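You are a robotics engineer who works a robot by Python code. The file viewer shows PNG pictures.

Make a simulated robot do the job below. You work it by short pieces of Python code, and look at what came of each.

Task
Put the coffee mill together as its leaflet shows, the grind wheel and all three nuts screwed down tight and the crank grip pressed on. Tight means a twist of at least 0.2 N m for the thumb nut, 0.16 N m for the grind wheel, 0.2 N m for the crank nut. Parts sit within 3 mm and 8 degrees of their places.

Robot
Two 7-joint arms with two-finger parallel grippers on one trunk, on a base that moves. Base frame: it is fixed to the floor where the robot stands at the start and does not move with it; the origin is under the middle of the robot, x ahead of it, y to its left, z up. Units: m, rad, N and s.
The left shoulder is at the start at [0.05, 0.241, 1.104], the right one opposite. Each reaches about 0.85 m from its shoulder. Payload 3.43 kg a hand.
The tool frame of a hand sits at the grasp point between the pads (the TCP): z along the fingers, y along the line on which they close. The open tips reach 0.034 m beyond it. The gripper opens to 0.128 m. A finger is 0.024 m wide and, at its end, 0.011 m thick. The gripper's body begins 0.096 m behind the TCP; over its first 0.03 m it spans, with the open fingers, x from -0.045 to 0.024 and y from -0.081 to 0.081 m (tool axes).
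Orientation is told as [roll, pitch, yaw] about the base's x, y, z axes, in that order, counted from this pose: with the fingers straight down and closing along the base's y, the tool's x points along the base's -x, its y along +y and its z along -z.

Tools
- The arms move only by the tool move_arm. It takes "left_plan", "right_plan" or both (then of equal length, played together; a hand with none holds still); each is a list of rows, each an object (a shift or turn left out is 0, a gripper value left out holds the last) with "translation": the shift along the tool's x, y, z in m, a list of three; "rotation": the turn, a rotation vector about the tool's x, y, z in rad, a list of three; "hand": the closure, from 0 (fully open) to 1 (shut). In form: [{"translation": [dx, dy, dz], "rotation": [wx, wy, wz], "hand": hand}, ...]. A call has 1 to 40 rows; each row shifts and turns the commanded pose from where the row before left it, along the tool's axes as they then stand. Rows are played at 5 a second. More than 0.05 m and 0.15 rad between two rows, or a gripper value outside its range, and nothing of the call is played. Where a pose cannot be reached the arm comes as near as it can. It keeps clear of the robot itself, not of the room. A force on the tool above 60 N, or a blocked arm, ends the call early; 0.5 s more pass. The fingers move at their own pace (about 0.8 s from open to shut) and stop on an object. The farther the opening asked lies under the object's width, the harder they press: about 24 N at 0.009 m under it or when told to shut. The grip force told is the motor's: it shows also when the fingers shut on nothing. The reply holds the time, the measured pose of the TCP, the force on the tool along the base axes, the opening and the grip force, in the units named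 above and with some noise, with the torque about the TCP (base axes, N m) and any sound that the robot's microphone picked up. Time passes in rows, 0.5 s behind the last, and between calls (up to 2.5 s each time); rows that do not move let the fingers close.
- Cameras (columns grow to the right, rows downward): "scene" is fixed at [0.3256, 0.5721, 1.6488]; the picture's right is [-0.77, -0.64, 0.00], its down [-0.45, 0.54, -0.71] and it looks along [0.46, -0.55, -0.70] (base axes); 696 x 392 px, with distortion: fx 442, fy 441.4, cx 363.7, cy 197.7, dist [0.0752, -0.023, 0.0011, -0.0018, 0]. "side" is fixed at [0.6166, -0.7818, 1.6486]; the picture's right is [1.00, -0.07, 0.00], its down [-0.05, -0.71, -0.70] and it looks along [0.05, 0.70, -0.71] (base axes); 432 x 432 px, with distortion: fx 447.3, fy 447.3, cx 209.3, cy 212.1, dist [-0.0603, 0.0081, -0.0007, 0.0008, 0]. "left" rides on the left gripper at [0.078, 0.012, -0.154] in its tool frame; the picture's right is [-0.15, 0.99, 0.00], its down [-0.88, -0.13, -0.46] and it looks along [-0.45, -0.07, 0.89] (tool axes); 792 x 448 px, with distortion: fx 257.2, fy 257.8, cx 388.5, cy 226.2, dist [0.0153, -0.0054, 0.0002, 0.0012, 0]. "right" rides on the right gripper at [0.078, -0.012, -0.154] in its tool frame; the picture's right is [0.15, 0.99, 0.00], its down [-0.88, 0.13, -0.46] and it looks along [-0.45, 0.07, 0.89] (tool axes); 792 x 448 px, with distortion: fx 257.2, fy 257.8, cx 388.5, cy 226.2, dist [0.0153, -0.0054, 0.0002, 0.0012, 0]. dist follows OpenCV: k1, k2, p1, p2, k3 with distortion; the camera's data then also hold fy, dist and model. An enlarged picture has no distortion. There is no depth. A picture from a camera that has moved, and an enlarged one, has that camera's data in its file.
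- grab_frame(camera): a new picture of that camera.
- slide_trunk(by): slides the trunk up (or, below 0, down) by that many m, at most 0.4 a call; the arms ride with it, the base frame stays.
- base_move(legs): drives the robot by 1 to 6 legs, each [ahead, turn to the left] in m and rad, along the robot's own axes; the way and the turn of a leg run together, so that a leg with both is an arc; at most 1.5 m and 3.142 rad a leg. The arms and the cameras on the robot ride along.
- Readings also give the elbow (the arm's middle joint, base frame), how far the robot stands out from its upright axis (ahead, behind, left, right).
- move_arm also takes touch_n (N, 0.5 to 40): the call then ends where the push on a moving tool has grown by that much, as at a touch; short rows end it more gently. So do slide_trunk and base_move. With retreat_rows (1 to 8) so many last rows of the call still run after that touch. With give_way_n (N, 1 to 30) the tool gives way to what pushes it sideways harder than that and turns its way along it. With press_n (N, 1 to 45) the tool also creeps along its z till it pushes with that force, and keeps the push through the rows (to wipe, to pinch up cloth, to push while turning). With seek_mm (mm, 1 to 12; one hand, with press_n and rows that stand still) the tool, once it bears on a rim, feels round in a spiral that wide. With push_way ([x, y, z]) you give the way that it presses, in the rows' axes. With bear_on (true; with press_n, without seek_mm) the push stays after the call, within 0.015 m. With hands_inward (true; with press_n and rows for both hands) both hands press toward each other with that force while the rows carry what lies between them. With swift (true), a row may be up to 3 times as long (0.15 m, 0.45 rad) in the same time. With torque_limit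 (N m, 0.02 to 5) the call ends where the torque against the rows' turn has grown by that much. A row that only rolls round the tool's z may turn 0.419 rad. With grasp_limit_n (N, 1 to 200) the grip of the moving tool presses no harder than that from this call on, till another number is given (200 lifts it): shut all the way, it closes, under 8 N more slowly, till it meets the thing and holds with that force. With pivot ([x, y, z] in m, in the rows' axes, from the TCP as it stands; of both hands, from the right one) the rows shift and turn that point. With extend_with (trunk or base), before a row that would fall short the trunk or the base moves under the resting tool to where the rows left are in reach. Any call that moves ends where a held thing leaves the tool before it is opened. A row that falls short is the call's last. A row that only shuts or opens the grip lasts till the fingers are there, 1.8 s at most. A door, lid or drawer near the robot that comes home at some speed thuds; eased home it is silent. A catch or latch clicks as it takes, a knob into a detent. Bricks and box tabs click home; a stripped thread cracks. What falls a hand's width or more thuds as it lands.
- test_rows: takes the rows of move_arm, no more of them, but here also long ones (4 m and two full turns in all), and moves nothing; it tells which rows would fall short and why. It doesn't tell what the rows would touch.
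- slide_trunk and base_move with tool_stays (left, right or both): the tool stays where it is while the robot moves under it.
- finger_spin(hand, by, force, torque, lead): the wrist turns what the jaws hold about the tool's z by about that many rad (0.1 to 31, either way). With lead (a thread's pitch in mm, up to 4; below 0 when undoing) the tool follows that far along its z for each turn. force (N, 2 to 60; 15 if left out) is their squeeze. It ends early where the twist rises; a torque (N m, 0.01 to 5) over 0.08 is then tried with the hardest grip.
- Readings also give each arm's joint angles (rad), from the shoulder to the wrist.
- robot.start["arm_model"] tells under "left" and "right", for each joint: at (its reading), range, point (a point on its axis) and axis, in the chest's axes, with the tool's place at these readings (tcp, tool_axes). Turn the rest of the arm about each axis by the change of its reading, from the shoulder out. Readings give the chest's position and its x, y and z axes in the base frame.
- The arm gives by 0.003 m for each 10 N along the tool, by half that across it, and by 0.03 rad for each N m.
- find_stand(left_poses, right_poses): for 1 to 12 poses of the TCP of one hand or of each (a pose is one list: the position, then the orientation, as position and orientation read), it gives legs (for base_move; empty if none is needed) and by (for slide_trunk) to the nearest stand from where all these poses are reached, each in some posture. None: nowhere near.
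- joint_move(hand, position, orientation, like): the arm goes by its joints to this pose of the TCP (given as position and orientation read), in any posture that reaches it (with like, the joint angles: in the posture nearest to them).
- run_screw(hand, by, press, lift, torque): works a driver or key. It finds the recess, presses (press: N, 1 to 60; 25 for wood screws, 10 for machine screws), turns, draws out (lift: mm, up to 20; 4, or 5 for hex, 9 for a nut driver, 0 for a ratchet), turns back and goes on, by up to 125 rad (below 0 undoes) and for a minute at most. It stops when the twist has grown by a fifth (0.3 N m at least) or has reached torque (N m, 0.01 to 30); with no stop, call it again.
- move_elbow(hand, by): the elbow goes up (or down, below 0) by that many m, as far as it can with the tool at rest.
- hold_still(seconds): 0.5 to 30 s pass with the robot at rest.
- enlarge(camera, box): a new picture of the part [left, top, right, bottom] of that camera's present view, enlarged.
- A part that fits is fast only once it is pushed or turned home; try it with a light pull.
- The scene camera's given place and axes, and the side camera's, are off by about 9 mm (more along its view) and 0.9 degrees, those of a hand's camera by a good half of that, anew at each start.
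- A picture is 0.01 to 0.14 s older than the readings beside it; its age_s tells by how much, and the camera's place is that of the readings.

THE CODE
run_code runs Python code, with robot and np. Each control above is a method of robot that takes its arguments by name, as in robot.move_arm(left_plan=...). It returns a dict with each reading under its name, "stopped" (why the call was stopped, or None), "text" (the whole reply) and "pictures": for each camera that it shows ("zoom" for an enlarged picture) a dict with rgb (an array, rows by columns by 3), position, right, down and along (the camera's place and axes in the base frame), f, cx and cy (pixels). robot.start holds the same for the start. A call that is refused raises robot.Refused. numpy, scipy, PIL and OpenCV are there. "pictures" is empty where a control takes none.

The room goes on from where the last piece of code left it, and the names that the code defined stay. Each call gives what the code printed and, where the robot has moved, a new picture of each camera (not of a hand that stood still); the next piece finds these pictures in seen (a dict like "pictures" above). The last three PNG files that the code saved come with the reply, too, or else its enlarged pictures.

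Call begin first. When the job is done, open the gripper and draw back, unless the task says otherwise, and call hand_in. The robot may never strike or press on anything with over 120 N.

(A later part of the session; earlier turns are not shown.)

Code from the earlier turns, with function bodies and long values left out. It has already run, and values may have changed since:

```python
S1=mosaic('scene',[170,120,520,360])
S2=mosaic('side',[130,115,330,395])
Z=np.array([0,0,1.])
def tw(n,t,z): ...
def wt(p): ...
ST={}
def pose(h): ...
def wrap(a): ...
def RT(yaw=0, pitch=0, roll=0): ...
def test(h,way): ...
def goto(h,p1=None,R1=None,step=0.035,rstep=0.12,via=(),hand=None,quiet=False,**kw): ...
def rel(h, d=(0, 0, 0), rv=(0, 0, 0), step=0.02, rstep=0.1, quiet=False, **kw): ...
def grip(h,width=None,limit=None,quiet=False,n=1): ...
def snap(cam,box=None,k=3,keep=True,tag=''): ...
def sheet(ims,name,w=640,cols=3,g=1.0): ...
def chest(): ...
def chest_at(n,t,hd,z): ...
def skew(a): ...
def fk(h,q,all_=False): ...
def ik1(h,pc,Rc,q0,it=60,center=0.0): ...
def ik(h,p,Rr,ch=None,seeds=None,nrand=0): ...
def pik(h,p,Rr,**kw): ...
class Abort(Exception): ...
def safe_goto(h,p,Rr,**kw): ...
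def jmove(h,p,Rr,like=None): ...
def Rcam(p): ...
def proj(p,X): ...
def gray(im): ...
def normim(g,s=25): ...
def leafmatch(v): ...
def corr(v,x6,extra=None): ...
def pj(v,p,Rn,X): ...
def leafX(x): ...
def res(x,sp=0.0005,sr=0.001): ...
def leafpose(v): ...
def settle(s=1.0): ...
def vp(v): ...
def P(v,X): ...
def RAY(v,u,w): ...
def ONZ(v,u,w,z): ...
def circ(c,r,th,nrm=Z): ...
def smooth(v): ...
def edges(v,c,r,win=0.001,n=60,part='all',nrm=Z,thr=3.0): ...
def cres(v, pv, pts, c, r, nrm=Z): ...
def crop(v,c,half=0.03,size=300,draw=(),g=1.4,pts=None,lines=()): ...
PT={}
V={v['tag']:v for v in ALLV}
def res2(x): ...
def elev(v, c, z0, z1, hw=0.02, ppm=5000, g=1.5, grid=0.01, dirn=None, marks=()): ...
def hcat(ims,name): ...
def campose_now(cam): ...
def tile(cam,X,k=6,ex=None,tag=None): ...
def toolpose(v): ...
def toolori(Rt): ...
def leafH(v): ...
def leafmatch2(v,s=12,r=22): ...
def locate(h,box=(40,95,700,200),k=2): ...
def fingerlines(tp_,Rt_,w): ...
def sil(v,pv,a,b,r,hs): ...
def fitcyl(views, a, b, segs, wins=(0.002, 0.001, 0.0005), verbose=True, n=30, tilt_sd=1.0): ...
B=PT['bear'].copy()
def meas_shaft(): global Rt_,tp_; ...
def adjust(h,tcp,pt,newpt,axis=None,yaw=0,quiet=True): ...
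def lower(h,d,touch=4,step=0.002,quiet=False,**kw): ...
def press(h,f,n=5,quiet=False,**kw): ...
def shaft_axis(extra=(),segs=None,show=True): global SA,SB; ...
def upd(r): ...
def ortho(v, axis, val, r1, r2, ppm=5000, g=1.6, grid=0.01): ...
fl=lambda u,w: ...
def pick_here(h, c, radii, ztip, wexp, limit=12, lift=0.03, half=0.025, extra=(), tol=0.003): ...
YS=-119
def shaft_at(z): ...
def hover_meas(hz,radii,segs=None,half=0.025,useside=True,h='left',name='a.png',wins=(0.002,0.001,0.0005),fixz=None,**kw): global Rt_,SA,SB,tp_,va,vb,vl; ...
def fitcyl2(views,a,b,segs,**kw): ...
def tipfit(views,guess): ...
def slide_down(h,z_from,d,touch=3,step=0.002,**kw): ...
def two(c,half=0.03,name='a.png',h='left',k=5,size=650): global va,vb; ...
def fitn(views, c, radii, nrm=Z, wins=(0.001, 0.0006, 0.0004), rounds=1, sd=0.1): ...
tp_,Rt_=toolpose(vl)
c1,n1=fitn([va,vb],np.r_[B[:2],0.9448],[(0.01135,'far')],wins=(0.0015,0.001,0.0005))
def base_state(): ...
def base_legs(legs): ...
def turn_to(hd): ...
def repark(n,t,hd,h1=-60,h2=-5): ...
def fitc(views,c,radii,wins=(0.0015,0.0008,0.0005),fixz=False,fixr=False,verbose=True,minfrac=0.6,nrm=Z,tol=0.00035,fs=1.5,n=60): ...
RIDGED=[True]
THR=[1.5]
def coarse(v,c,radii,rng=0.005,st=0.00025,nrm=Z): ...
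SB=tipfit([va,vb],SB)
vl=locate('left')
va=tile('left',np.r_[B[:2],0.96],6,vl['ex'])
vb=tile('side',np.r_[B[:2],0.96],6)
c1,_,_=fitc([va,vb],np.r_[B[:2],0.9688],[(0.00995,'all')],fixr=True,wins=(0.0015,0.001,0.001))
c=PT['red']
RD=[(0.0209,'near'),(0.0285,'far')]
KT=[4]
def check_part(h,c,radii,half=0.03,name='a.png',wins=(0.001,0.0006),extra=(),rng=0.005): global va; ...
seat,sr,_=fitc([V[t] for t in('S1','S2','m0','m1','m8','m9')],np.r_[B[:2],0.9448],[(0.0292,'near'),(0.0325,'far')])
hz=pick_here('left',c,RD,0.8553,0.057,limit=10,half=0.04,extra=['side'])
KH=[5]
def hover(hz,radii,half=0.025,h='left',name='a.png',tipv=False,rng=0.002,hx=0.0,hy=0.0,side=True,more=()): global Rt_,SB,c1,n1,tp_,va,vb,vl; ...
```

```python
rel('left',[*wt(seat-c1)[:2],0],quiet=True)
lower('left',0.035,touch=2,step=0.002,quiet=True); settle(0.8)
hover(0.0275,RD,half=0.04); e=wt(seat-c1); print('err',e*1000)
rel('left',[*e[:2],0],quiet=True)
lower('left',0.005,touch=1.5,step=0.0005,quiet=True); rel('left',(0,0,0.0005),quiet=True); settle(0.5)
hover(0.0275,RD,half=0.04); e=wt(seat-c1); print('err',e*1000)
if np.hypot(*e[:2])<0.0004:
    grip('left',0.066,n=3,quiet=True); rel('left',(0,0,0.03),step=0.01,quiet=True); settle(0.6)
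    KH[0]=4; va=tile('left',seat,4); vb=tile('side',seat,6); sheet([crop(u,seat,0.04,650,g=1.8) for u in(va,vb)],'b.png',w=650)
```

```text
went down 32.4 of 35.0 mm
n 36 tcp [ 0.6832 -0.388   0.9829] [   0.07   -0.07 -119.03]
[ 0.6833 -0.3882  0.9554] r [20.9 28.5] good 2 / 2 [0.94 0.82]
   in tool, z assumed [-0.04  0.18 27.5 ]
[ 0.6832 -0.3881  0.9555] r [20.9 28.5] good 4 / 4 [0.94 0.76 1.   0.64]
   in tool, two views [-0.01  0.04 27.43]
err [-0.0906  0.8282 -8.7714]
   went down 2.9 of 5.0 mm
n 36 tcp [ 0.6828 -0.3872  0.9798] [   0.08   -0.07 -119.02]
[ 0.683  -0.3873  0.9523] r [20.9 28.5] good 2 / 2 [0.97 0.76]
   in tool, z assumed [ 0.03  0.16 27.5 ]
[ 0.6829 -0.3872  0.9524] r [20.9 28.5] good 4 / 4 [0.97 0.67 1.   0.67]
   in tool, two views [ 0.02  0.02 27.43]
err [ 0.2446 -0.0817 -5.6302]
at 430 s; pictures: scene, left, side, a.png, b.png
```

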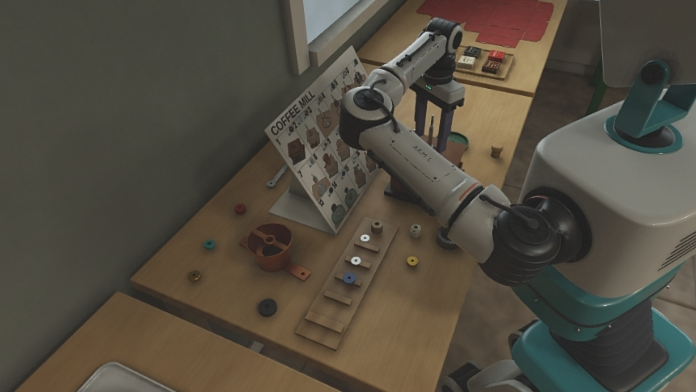

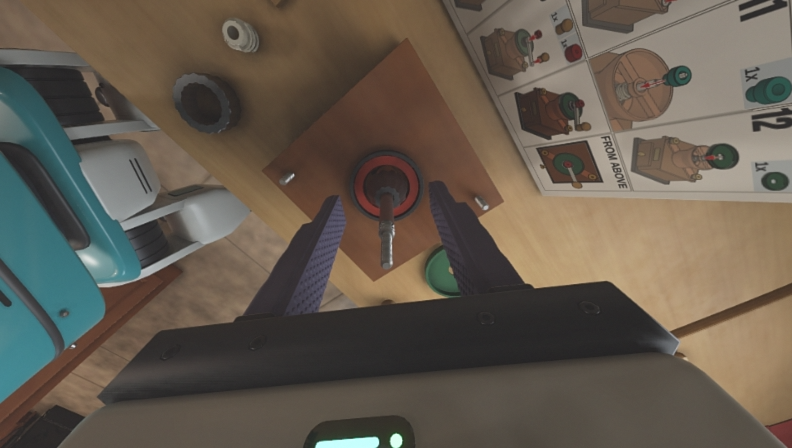

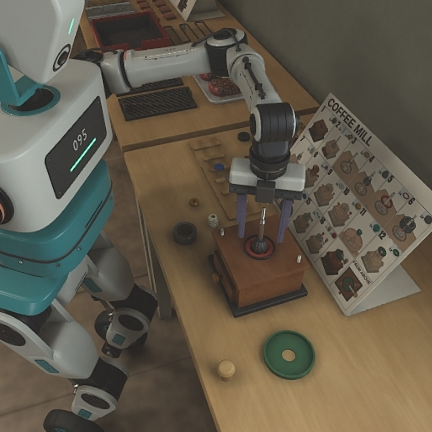

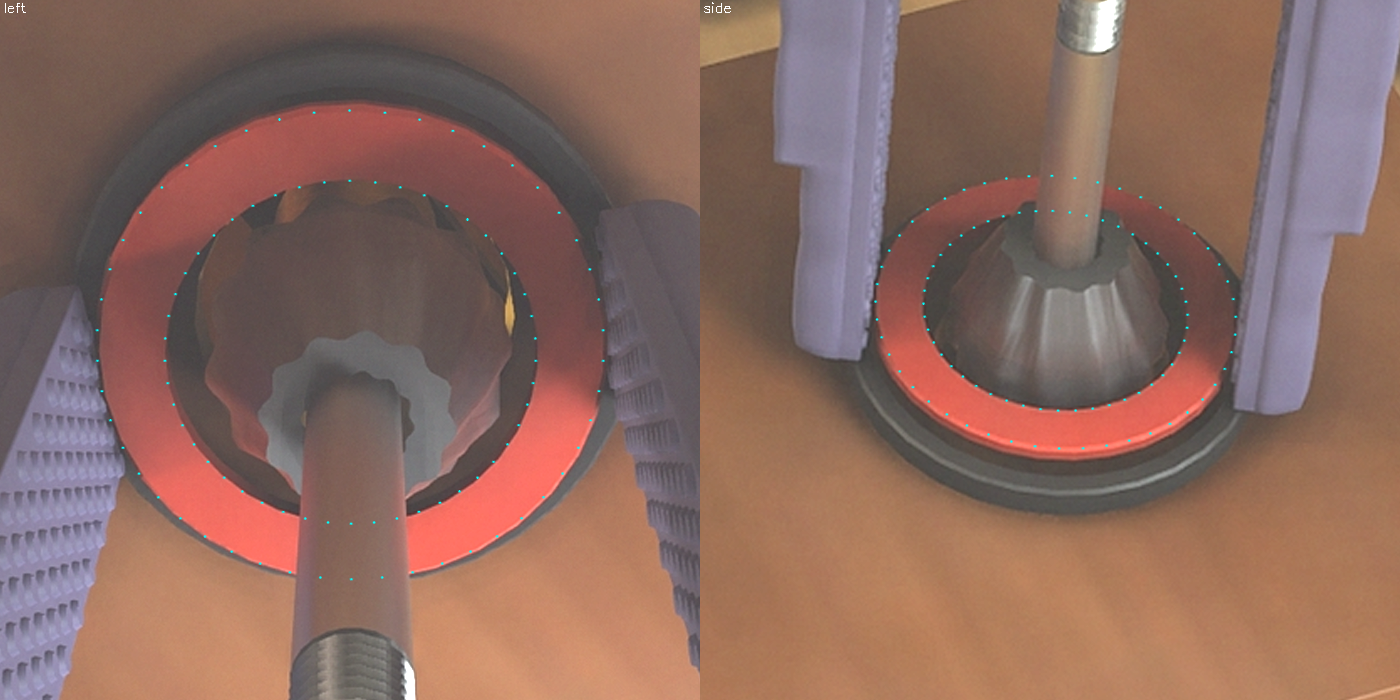

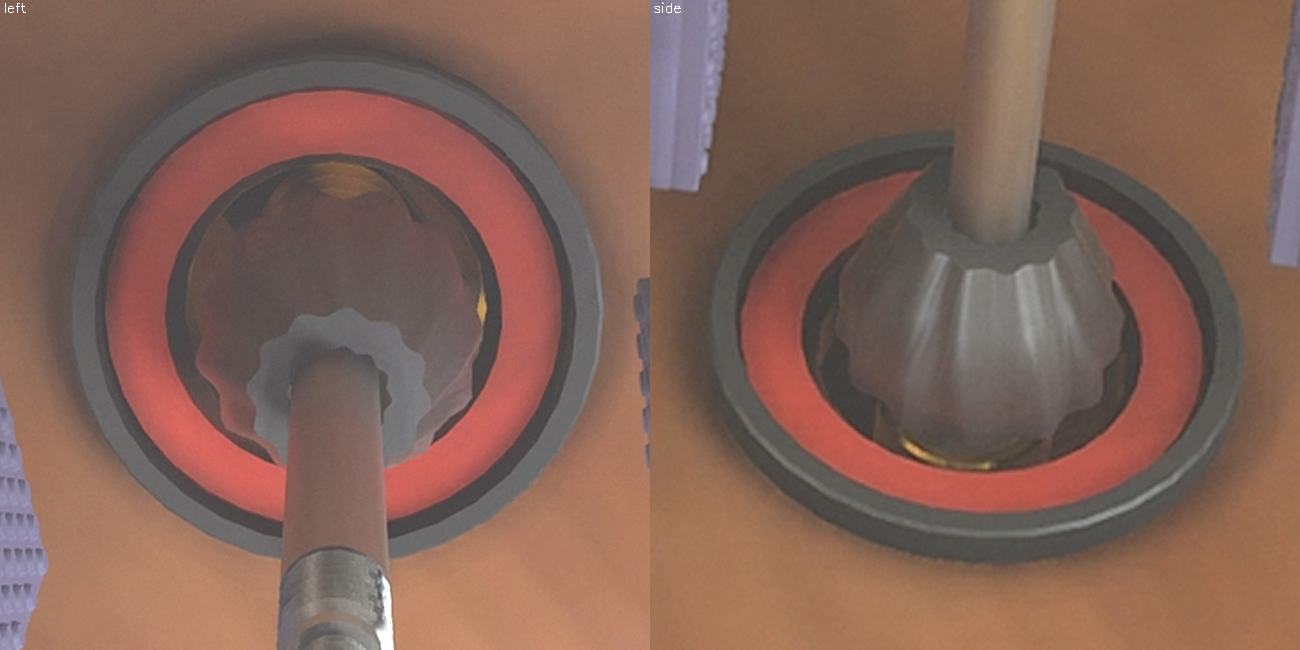

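```python
c1,n1=fitn([va,vb],np.r_[seat[:2],0.9428],[(0.0209,'near')],wins=(0.0015,0.001,0.0005))
rel('left',(0,0,0.095),quiet=True)
RIDGED[0]=True;THR[0]=1.5
c,rr,_=fitc([S1,S2,V['m8'],V['m1']],PT['burr'],[(0.0198,'all'),(0.028,'far')],wins=(0.0015,0.001,0.001)); BU=[(float(rr[0]),'all'),(float(rr[1]),'far')]
safe_goto('left',np.r_[c[:2],0.92],RT(-20),via=[(tw(0.60,-0.25,1.10),RT(-50)),(np.r_[c[:2],1.0],RT(-20))],hand=1-0.075/0.128); settle(0.8)
hz=pick_here('left',c,BU,0.849,0.057,limit=18,half=0.04,lift=0.05,extra=['side']); print(hz)
```

```text
centre [ 0.6827 -0.3874  0.9442] tilt deg (n,t) [ 0.15 -0.29] inl 0.81
[ 0.5684 -0.2204  0.8649] r [19.9562 27.8495] good 6 / 8 
left ntz [ 0.5692 -0.2204  0.9212] ori [  0.2  -0.2 -20.3] F [0.4, 0.4, -0.6] w 0.0756 g 0.0 q [ 1.9   0.59 -1.91  2.32  1.67 -1.29  1.92]
  >> left joints allow a turn about the tool's z of: [4.887, -1.047]
[ 0.5692 -0.2204  0.8649] r [19.9562 27.8495] good 2 / 2 [1.   0.99]
   part in tool (mm) [ 0.57 -0.69 56.77]
[ 0.5678 -0.2217  0.8649] r [19.9562 27.8495] good 2 / 2 [1.   0.97]
   part in tool (mm) [ 0.46 -0.28 15.73]
left ntz [ 0.5686 -0.2202  0.8809] ori [  0.2  -0.2 -20.2] F [-0.01, -0.13, -0.1] w 0.057 g 16.4 q [ 1.83  0.56 -1.99  2.31  1.55 -1.23  1.96]
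  >> left joints allow a turn about the tool's z of: [4.887, -1.047]
left ntz [ 0.5683 -0.2199  0.9302] ori [  0.1  -0.2 -20.2] F [0.15, -0.06, -2.37] w 0.057 g 16.2 q [ 1.93  0.6  -1.9   2.33  1.7  -1.29  1.91]
[ 0.5686 -0.219   0.9145] r [19.9562 27.8495] good 2 / 2 [0.99 0.9 ]
   part in tool (mm) [ 0.31  0.2  16.31]
0.01573382350514201
at 448 s; pictures: scene, left, side, a.png
```

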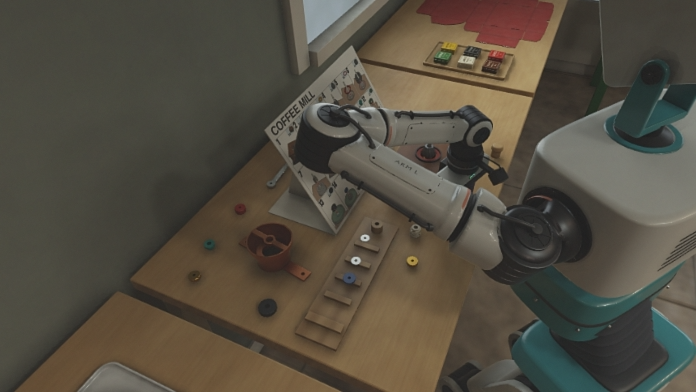

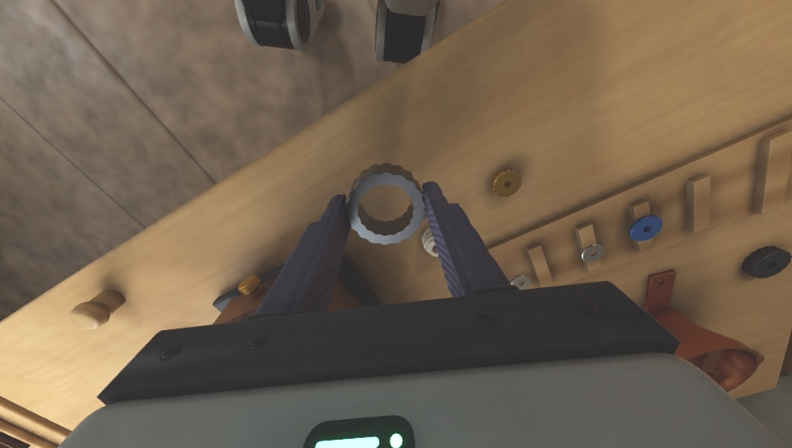

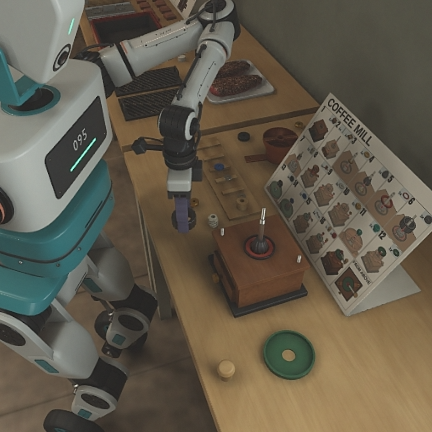

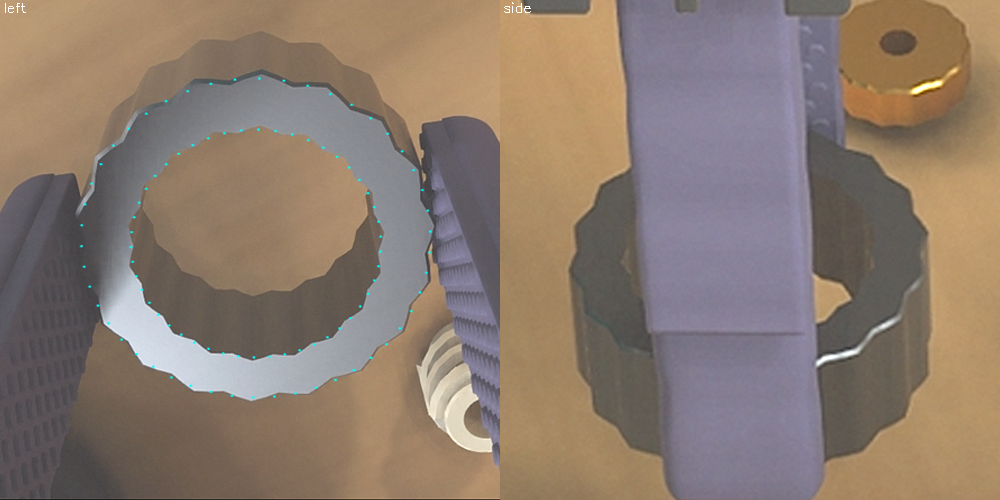

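```python
def center_on(target,hz,radii,tol=0.00025,tries=3,**kw):
    for i in range(tries):
        hover(hz,radii,**kw); tg=target(c1[2]) if callable(target) else target; e=wt(tg-c1); print('err',np.round(e*1000,2))
        if np.hypot(*e[:2])<tol: return True
        if np.hypot(*e[:2])>0.004: raise Abort('far off')
        rel('left',[*e[:2],0],quiet=True); settle(0.8)
    return False
safe_goto('left',np.r_[SB[:2],1.112],RT(YS),via=[(tw(0.58,-0.23,1.10),RT(-50)),(tw(0.63,-0.30,1.115),RT(-90))],step=0.03); settle(0.8)
lower('left',0.085,touch=3,step=0.005,quiet=True); settle(0.8)
center_on(seat,0.0158,BU,tol=0.0008,tries=1,half=0.04)
lower('left',pose('left')[0][2]-0.9905,touch=2.5,step=0.002,quiet=True); settle(0.8)
okc=center_on(seat,0.0158,BU,half=0.04)
```

```text
left ntz [ 0.6826 -0.3886  1.112 ] ori [   0.2    0.2 -118.7] F [-0.1, -0.8, -2.8] w 0.057 g 16.3 q [ 1.93  0.21 -1.5   1.26  1.87 -1.81 -0.37]
  >> left joints allow a turn about the tool's z of: [2.618, -3.491]
   went down 85.3 of 85.0 mm
n 41 tcp [ 0.6839 -0.3881  1.0265] [   0.05    0.16 -118.58]
[ 0.6843 -0.3877  1.0107] r [19.9561 27.8495] good 2 / 2 [0.93 0.86]
   in tool, z assumed [ 0.47  0.18 15.8 ]
[ 0.6844 -0.3876  1.0109] r [19.9561 27.8495] good 4 / 4 [0.92 0.84 0.87 0.8 ]
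   in tool, two views [ 0.57  0.15 15.61]
err [ -1.26   0.37 -64.11]
   went down 32.6 of 34.2 mm
n 38 tcp [ 0.6828 -0.3879  0.992 ] [   0.02    0.16 -118.59]
[ 0.6833 -0.3876  0.9762] r [19.9562 27.8495] good 2 / 2 [0.93 0.85]
   in tool, z assumed [ 0.49  0.25 15.8 ]
[ 0.6833 -0.3875  0.9763] r [19.9561 27.8495] good 4 / 4 [0.94 0.86 0.87 0.72]
   in tool, two views [ 0.56  0.17 15.64]
err [ -0.16   0.21 -29.6 ]
n 38 tcp [ 0.6824 -0.3873  0.9918] [   0.04    0.17 -118.62]
[ 0.6828 -0.3869  0.976 ] r [19.9562 27.8495] good 2 / 2 [0.93 0.85]
   in tool, z assumed [ 0.47  0.22 15.8 ]
[ 0.6828 -0.3869  0.9762] r [19.9562 27.8495] good 4 / 4 [0.93 0.84 0.87 0.7 ]
   in tool, two views [ 0.52  0.22 15.69]
err [  0.27  -0.38 -29.41]
n 38 tcp [ 0.6829 -0.3881  0.9914] [   0.02    0.18 -118.59]
[ 0.6833 -0.3877  0.9756] r [19.9562 27.8495] good 2 / 2 [0.94 0.87]
   in tool, z assumed [ 0.48  0.22 15.8 ]
[ 0.6833 -0.3876  0.9758] r [19.9561 27.8495] good 4 / 4 [0.93 0.84 0.87 0.67]
   in tool, two views [ 0.57  0.15 15.62]
err [ -0.2    0.33 -29.03]
at 469 s; pictures: scene, left, side, a.png
```

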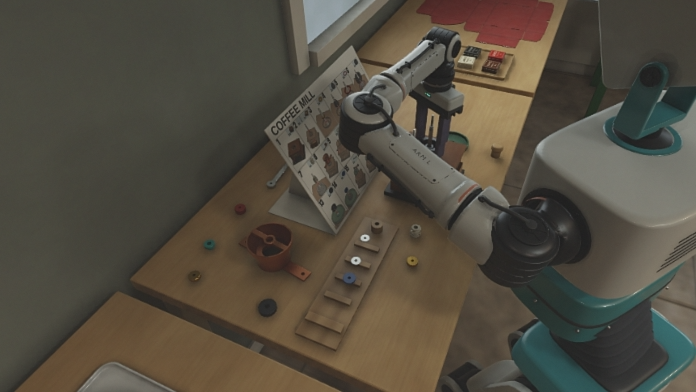

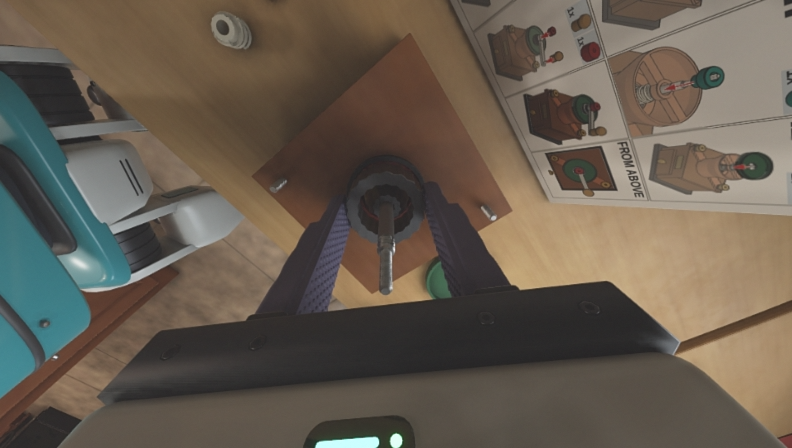

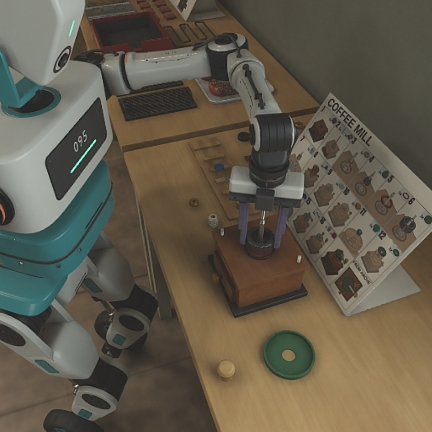

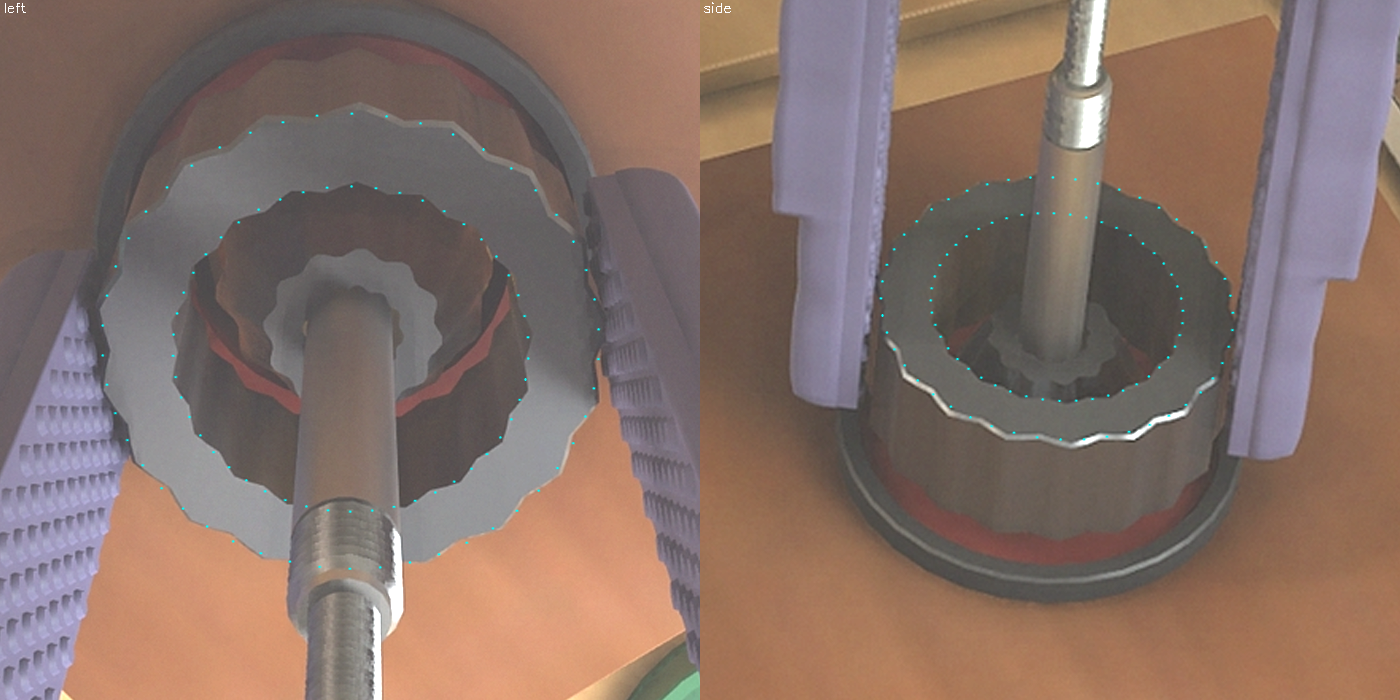

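```python
lower('left',0.012,touch=3,step=0.001)
settle(0.5); hover(0.0157,BU,half=0.04); print('err',wt(seat-c1)*1000)
if c1[2]<0.9692:
    press('left',4,n=4,quiet=True)
    grip('left',0.068,n=3,quiet=True); rel('left',(0,0,0.118),step=0.015,quiet=True); settle(0.8)
    vl=locate('left'); va=tile('left',np.r_[B[:2],0.96],5,vl['ex']); vb=tile('side',np.r_[B[:2],0.96],6)
    c1,_,_=fitc([va,vb],c1,BU,fixr=True,wins=(0.0015,0.001,0.001))
    sheet([crop(u,c1,0.045,600,g=1.8) for u in (va,vb)],'b.png',w=600)
```

```text
left ntz [ 0.6825 -0.3873  0.9837] ori [   0.1    0.2 -118.5] F [0.9, -1.0, -2.9] w 0.057 g 16.5 q [ 1.74  0.28 -1.62  1.44  1.73 -1.6  -0.3 ]
STOPPED: stopped in row 13 (left hand): the force on the tool changed by as much as was asked; the commanded pose now lies on the row's line, as far along as the tool got
  >> left joints allow a turn about the tool's z of: [2.618, -3.316] | stopped in row 13 (left hand): the force on the tool changed by as much as was asked; the commanded pose now lies on the row's line, as far along as the tool got
   went down 8.5 of 12.0 mm
n 36 tcp [ 0.683  -0.3875  0.9836] [   0.02    0.19 -118.58]
[ 0.6834 -0.3871  0.9679] r [19.9561 27.8495] good 2 / 2 [0.88 0.86]
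   in tool, z assumed [ 0.49  0.23 15.7 ]
[ 0.6834 -0.387   0.9681] r [19.9561 27.8495] good 4 / 4 [0.86 0.81 0.89 0.69]
   in tool, two views [ 0.58  0.14 15.56]
err [ -0.289   -0.2938 -21.35  ]
[ 0.6834 -0.3868  0.9679] r [19.9562 27.8495] good 4 / 4 [0.93 0.79 0.92 0.79]
at 478 s; pictures: scene, left, side, a.png, b.png
```

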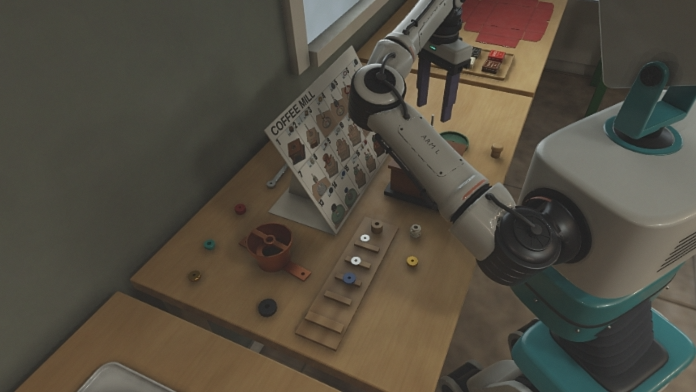

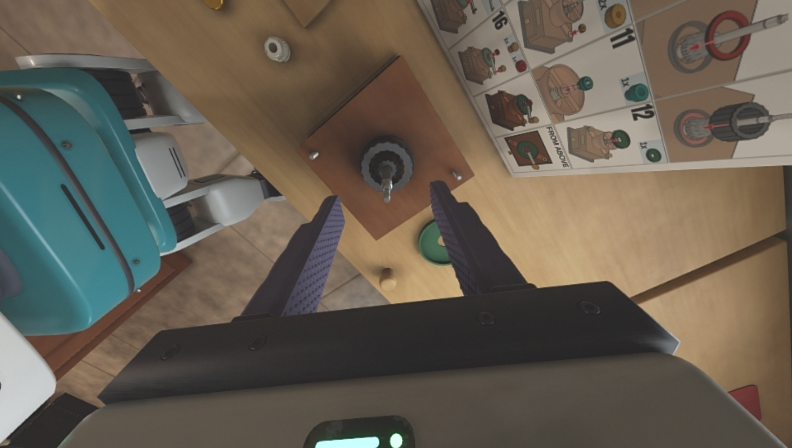

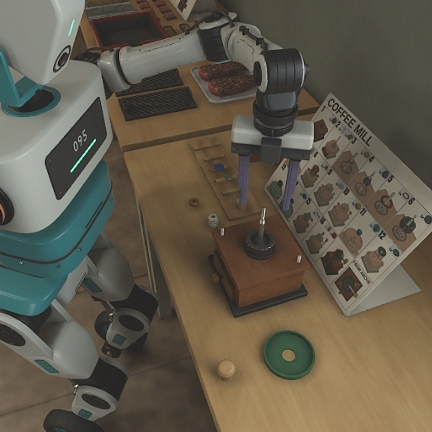

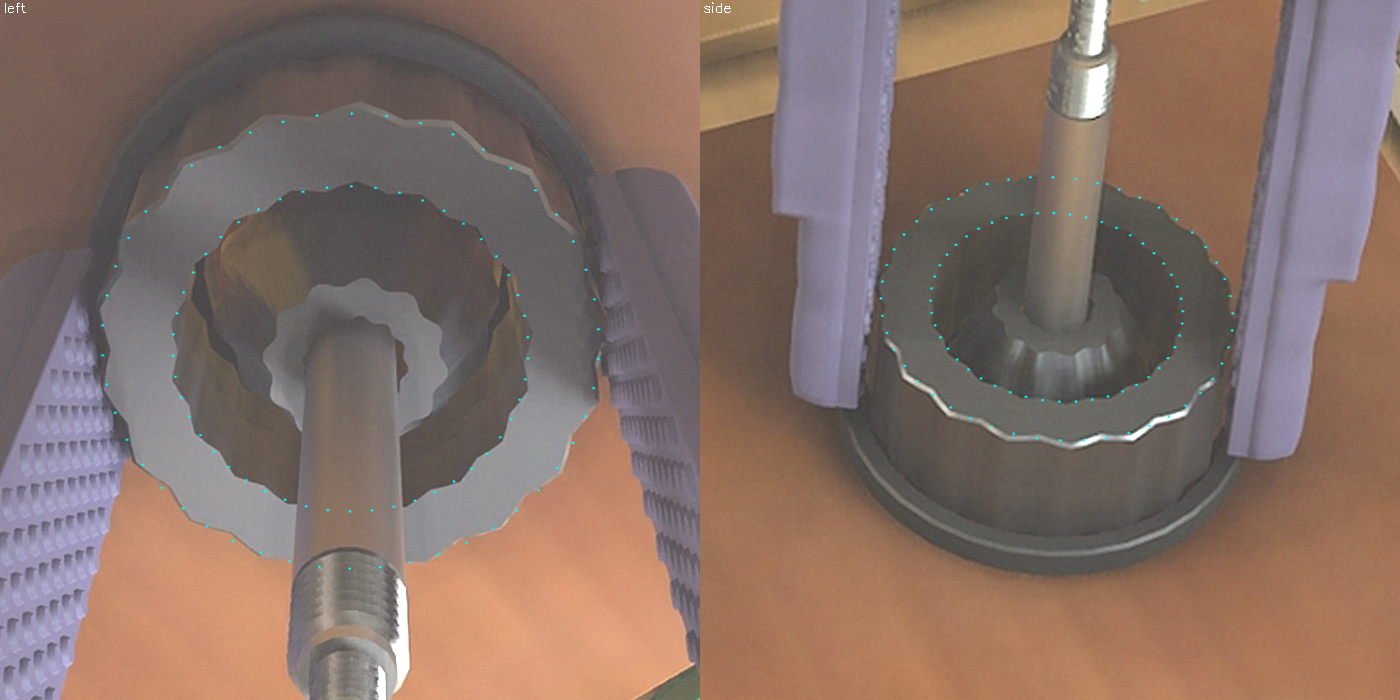

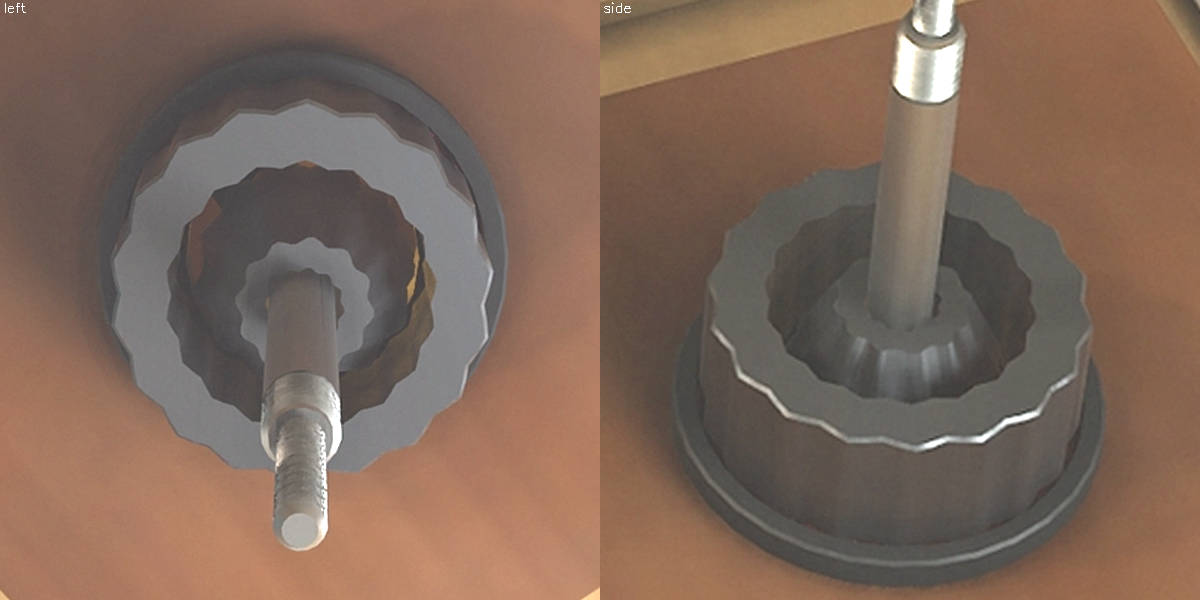

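```python
RIDGED[0]=False;THR[0]=2.5;KT[0]=5;KH[0]=5
c=tw(0.6463,-0.205,0.870); AU=[(0.00529,'all')]
safe_goto('left',np.r_[c[:2],0.925],RT(-20),via=[(tw(0.65,-0.26,1.10),RT(-60)),(np.r_[c[:2],1.0],RT(-20))],hand=1-0.045/0.128); settle(0.8)
hz=pick_here('left',c,AU,0.846,0.022,limit=14,half=0.025,lift=0.05,extra=['side']); print(hz)
safe_goto('left',np.r_[SB[:2],1.104],RT(YS),via=[(tw(0.65,-0.22,1.09),RT(-50)),(tw(0.66,-0.30,1.11),RT(-90))],step=0.03); settle(1.0)
hover(hz,AU,half=0.025,name='b.png'); print('err',wt(SB-c1)*1000)
```

```text
left ntz [ 0.6454 -0.2061  0.924 ] ori [ -0.1   0.1 -20.3] F [-0.6, 0.7, -0.4] w 0.0453 g 0.1 q [ 1.84  0.81 -1.85  2.2   1.67 -1.39  1.61]
  >> left joints allow a turn about the tool's z of: [4.538, -1.396]
[ 0.6463 -0.2038  0.87  ] r [5.29] good 1 / 1 [1.]
   part in tool (mm) [ 0.49  1.97 54.03]
[ 0.6452 -0.2042  0.87  ] r [5.29] good 1 / 1 [1.]
   part in tool (mm) [-0.36  0.16  7.92]
left ntz [ 0.6458 -0.204   0.879 ] ori [ -0.1   0.1 -20.3] F [-0.03, -0.13, -0.04] w 0.0231 g 13.5 q [ 1.74  0.8  -1.93  2.19  1.54 -1.31  1.63]
  >> left joints allow a turn about the tool's z of: [4.538, -1.396]
left ntz [ 0.6454 -0.2036  0.9281] ori [ -0.1   0.1 -20.3] F [0.27, 0.06, -0.1] w 0.0231 g 13.2 q [ 1.83  0.82 -1.84  2.21  1.67 -1.4   1.61]
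[ 0.6471 -0.2047  0.9202] r [5.29] good 1 / 1 [1.]
   part in tool (mm) [-0.47  0.2   8.2 ]
0.007917836949317594
left ntz [ 0.6837 -0.3888  1.1039] ori [  -0.1   -0.2 -118.8] F [0.3, -0.5, -0.1] w 0.0231 g 13.6 q [ 1.92  0.22 -1.51  1.26  1.87 -1.8  -0.38]
  >> left joints allow a turn about the tool's z of: [2.618, -3.491]
n 46 tcp [ 0.6844 -0.3878  1.104 ] [  -0.15   -0.19 -118.76]
[ 0.6843 -0.3882  1.0961] r [5.29] good 1 / 1 [1.]
   in tool, z assumed [-0.35  0.19  7.92]
[ 0.6842 -0.3882  1.0959] r [5.29] good 2 / 2 [1.   0.83]
   in tool, two views [-0.43  0.08  8.08]
err [ -1.3668   0.567  -36.9977]
at 501 s; pictures: scene, left, side, a.png, b.png
```

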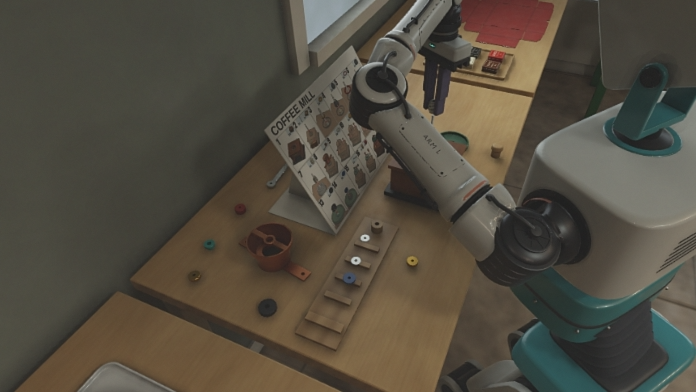

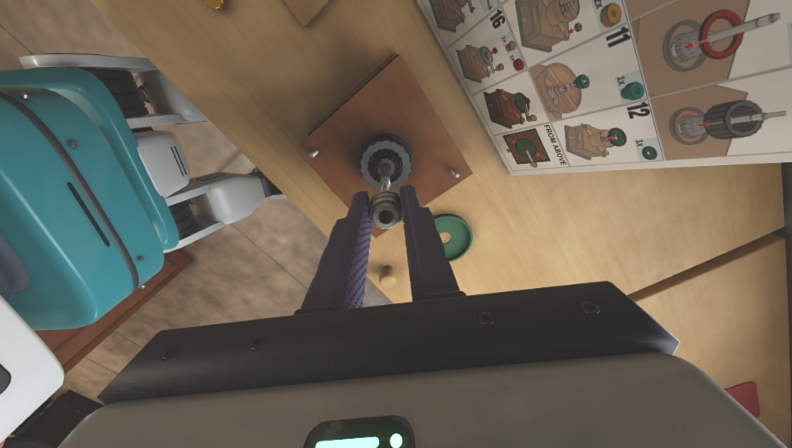

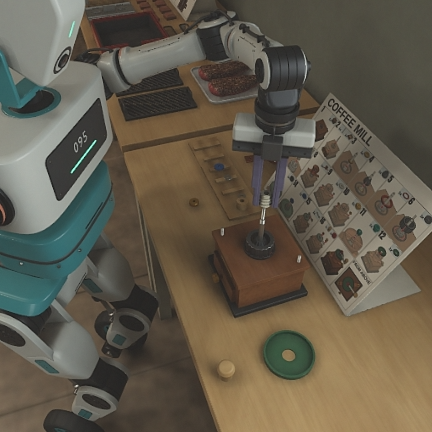

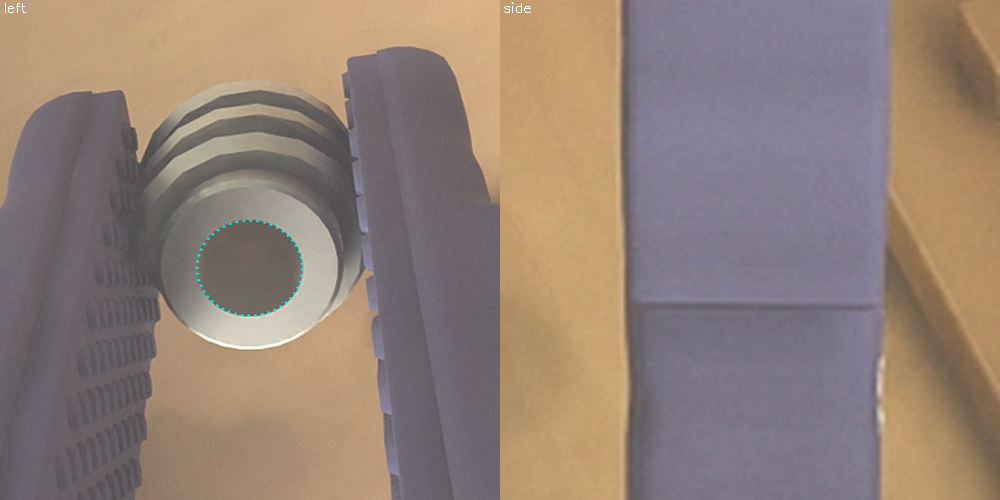

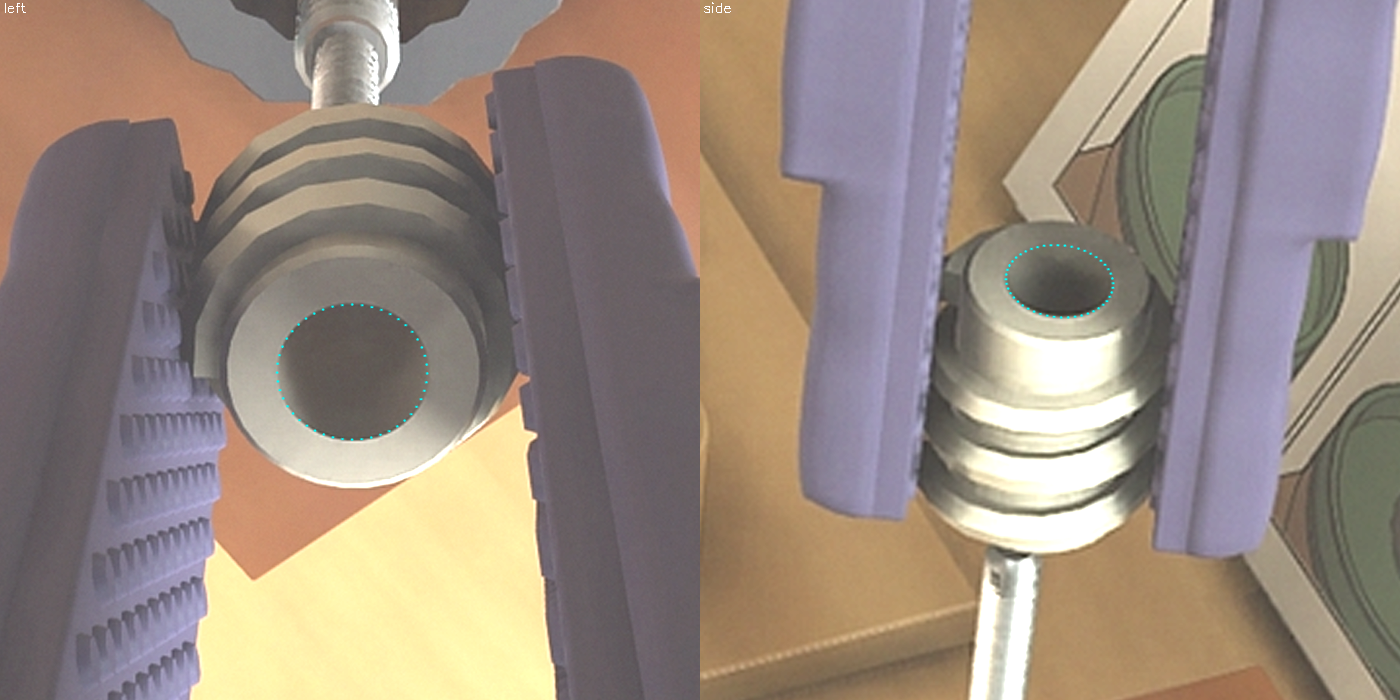

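```python
def nudge(e,h='left'):
    e=np.array(e[:2]); m=np.linalg.norm(e); f=max(0.4,(m-0.0002)/m)
    rel(h,[*(e*f),0],quiet=True); settle(0.8)
def center_on(target,hz,radii,tol=0.00022,tries=4,**kw):
    for i in range(tries):
        hover(hz,radii,**kw); tg=target(c1[2]) if callable(target) else target; e=wt(tg-c1); print('err',np.round(e*1000,2))
        if np.hypot(*e[:2])<tol: return True
        if np.hypot(*e[:2])>0.004: raise Abort('far off')
        nudge(e)
    return False
nudge(wt(SB-c1))
r=lower('left',0.035,touch=2.5,step=0.003,quiet=True); settle(0.8)
okc=center_on(lambda z:shaft_at(z-0.029),0.008,AU)
r=slide_down('left',1.03,0.022,touch=3.5,step=0.001)
if not r['stopped']: r=slide_down('left',1.01,0.046,touch=3.5,step=0.0015)
settle(0.8); print(wt(np.array(ST['left_mean force'])))
two(pose('left')[0]-Z*0.02,name='b.png')
```

```text
went down 35.1 of 35.0 mm
n 43 tcp [ 0.6826 -0.3874  1.0686] [  -0.13   -0.19 -118.76]
[ 0.6826 -0.3878  1.0606] r [5.29] good 1 / 1 [1.]
   in tool, z assumed [-0.39  0.18  8.  ]
[ 0.6825 -0.3878  1.0606] r [5.29] good 2 / 2 [1.   0.93]
   in tool, two views [-0.42  0.13  8.03]
err [  0.36   0.26 -29.  ]
n 43 tcp [ 0.6826 -0.3874  1.0686] [  -0.13   -0.19 -118.77]
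[ 0.6825 -0.3878  1.0606] r [5.29] good 1 / 1 [1.]
   in tool, z assumed [-0.39  0.18  8.  ]
[ 0.6824 -0.3878  1.0606] r [5.29] good 2 / 2 [1.   0.95]
   in tool, two views [-0.42  0.13  8.04]
err [  0.43   0.29 -29.  ]
n 43 tcp [ 0.6826 -0.3874  1.0686] [  -0.13   -0.19 -118.77]
[ 0.6825 -0.3878  1.0606] r [5.29] good 1 / 1 [1.]
   in tool, z assumed [-0.39  0.18  8.  ]
[ 0.6825 -0.3879  1.0606] r [5.29] good 2 / 2 [1.   0.92]
   in tool, two views [-0.42  0.13  8.04]
err [  0.41   0.3  -29.  ]
n 43 tcp [ 0.6836 -0.3871  1.0686] [  -0.16   -0.17 -118.73]
[ 0.6835 -0.3876  1.0606] r [5.29] good 1 / 1 [1.]
   in tool, z assumed [-0.39  0.18  8.  ]
[ 0.6834 -0.3875  1.0606] r [5.29] good 2 / 2 [1.   0.93]
   in tool, two views [-0.39  0.09  8.  ]
err [ -0.53  -0.   -29.  ]
left ntz [ 0.683  -0.3877  1.0464] ori [  -0.1   -0.1 -118.8] F [-0.3, 0.6, -1.1] w 0.0231 g 13.1 q [ 1.84  0.26 -1.56  1.37  1.82 -1.7  -0.34]
  >> left joints allow a turn about the tool's z of: [2.618, -3.84]
   went down 22.9 of 22.0 mm
left ntz [ 0.6832 -0.3867  1.0055] ori [  -0.1   -0.2 -118.8] F [0.3, -0.1, 1.1] w 0.0231 g 13.2 q [ 1.77  0.27 -1.58  1.42  1.76 -1.64 -0.31]
STOPPED: stopped in row 30 (left hand): the force on the tool changed by as much as was asked; the commanded pose now lies on the row's line, as far along as the tool got
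  >> left joints allow a turn about the tool's z of: [2.618, -3.316] | stopped in row 30 (left hand): the force on the tool changed by as much as was asked; the commanded pose now lies on the row's line, as far along as the tool got
   went down 40.9 of 46.0 mm
[0.0836 0.1533 0.31  ]
at 523 s; pictures: scene, left, side, a.png, b.png
```

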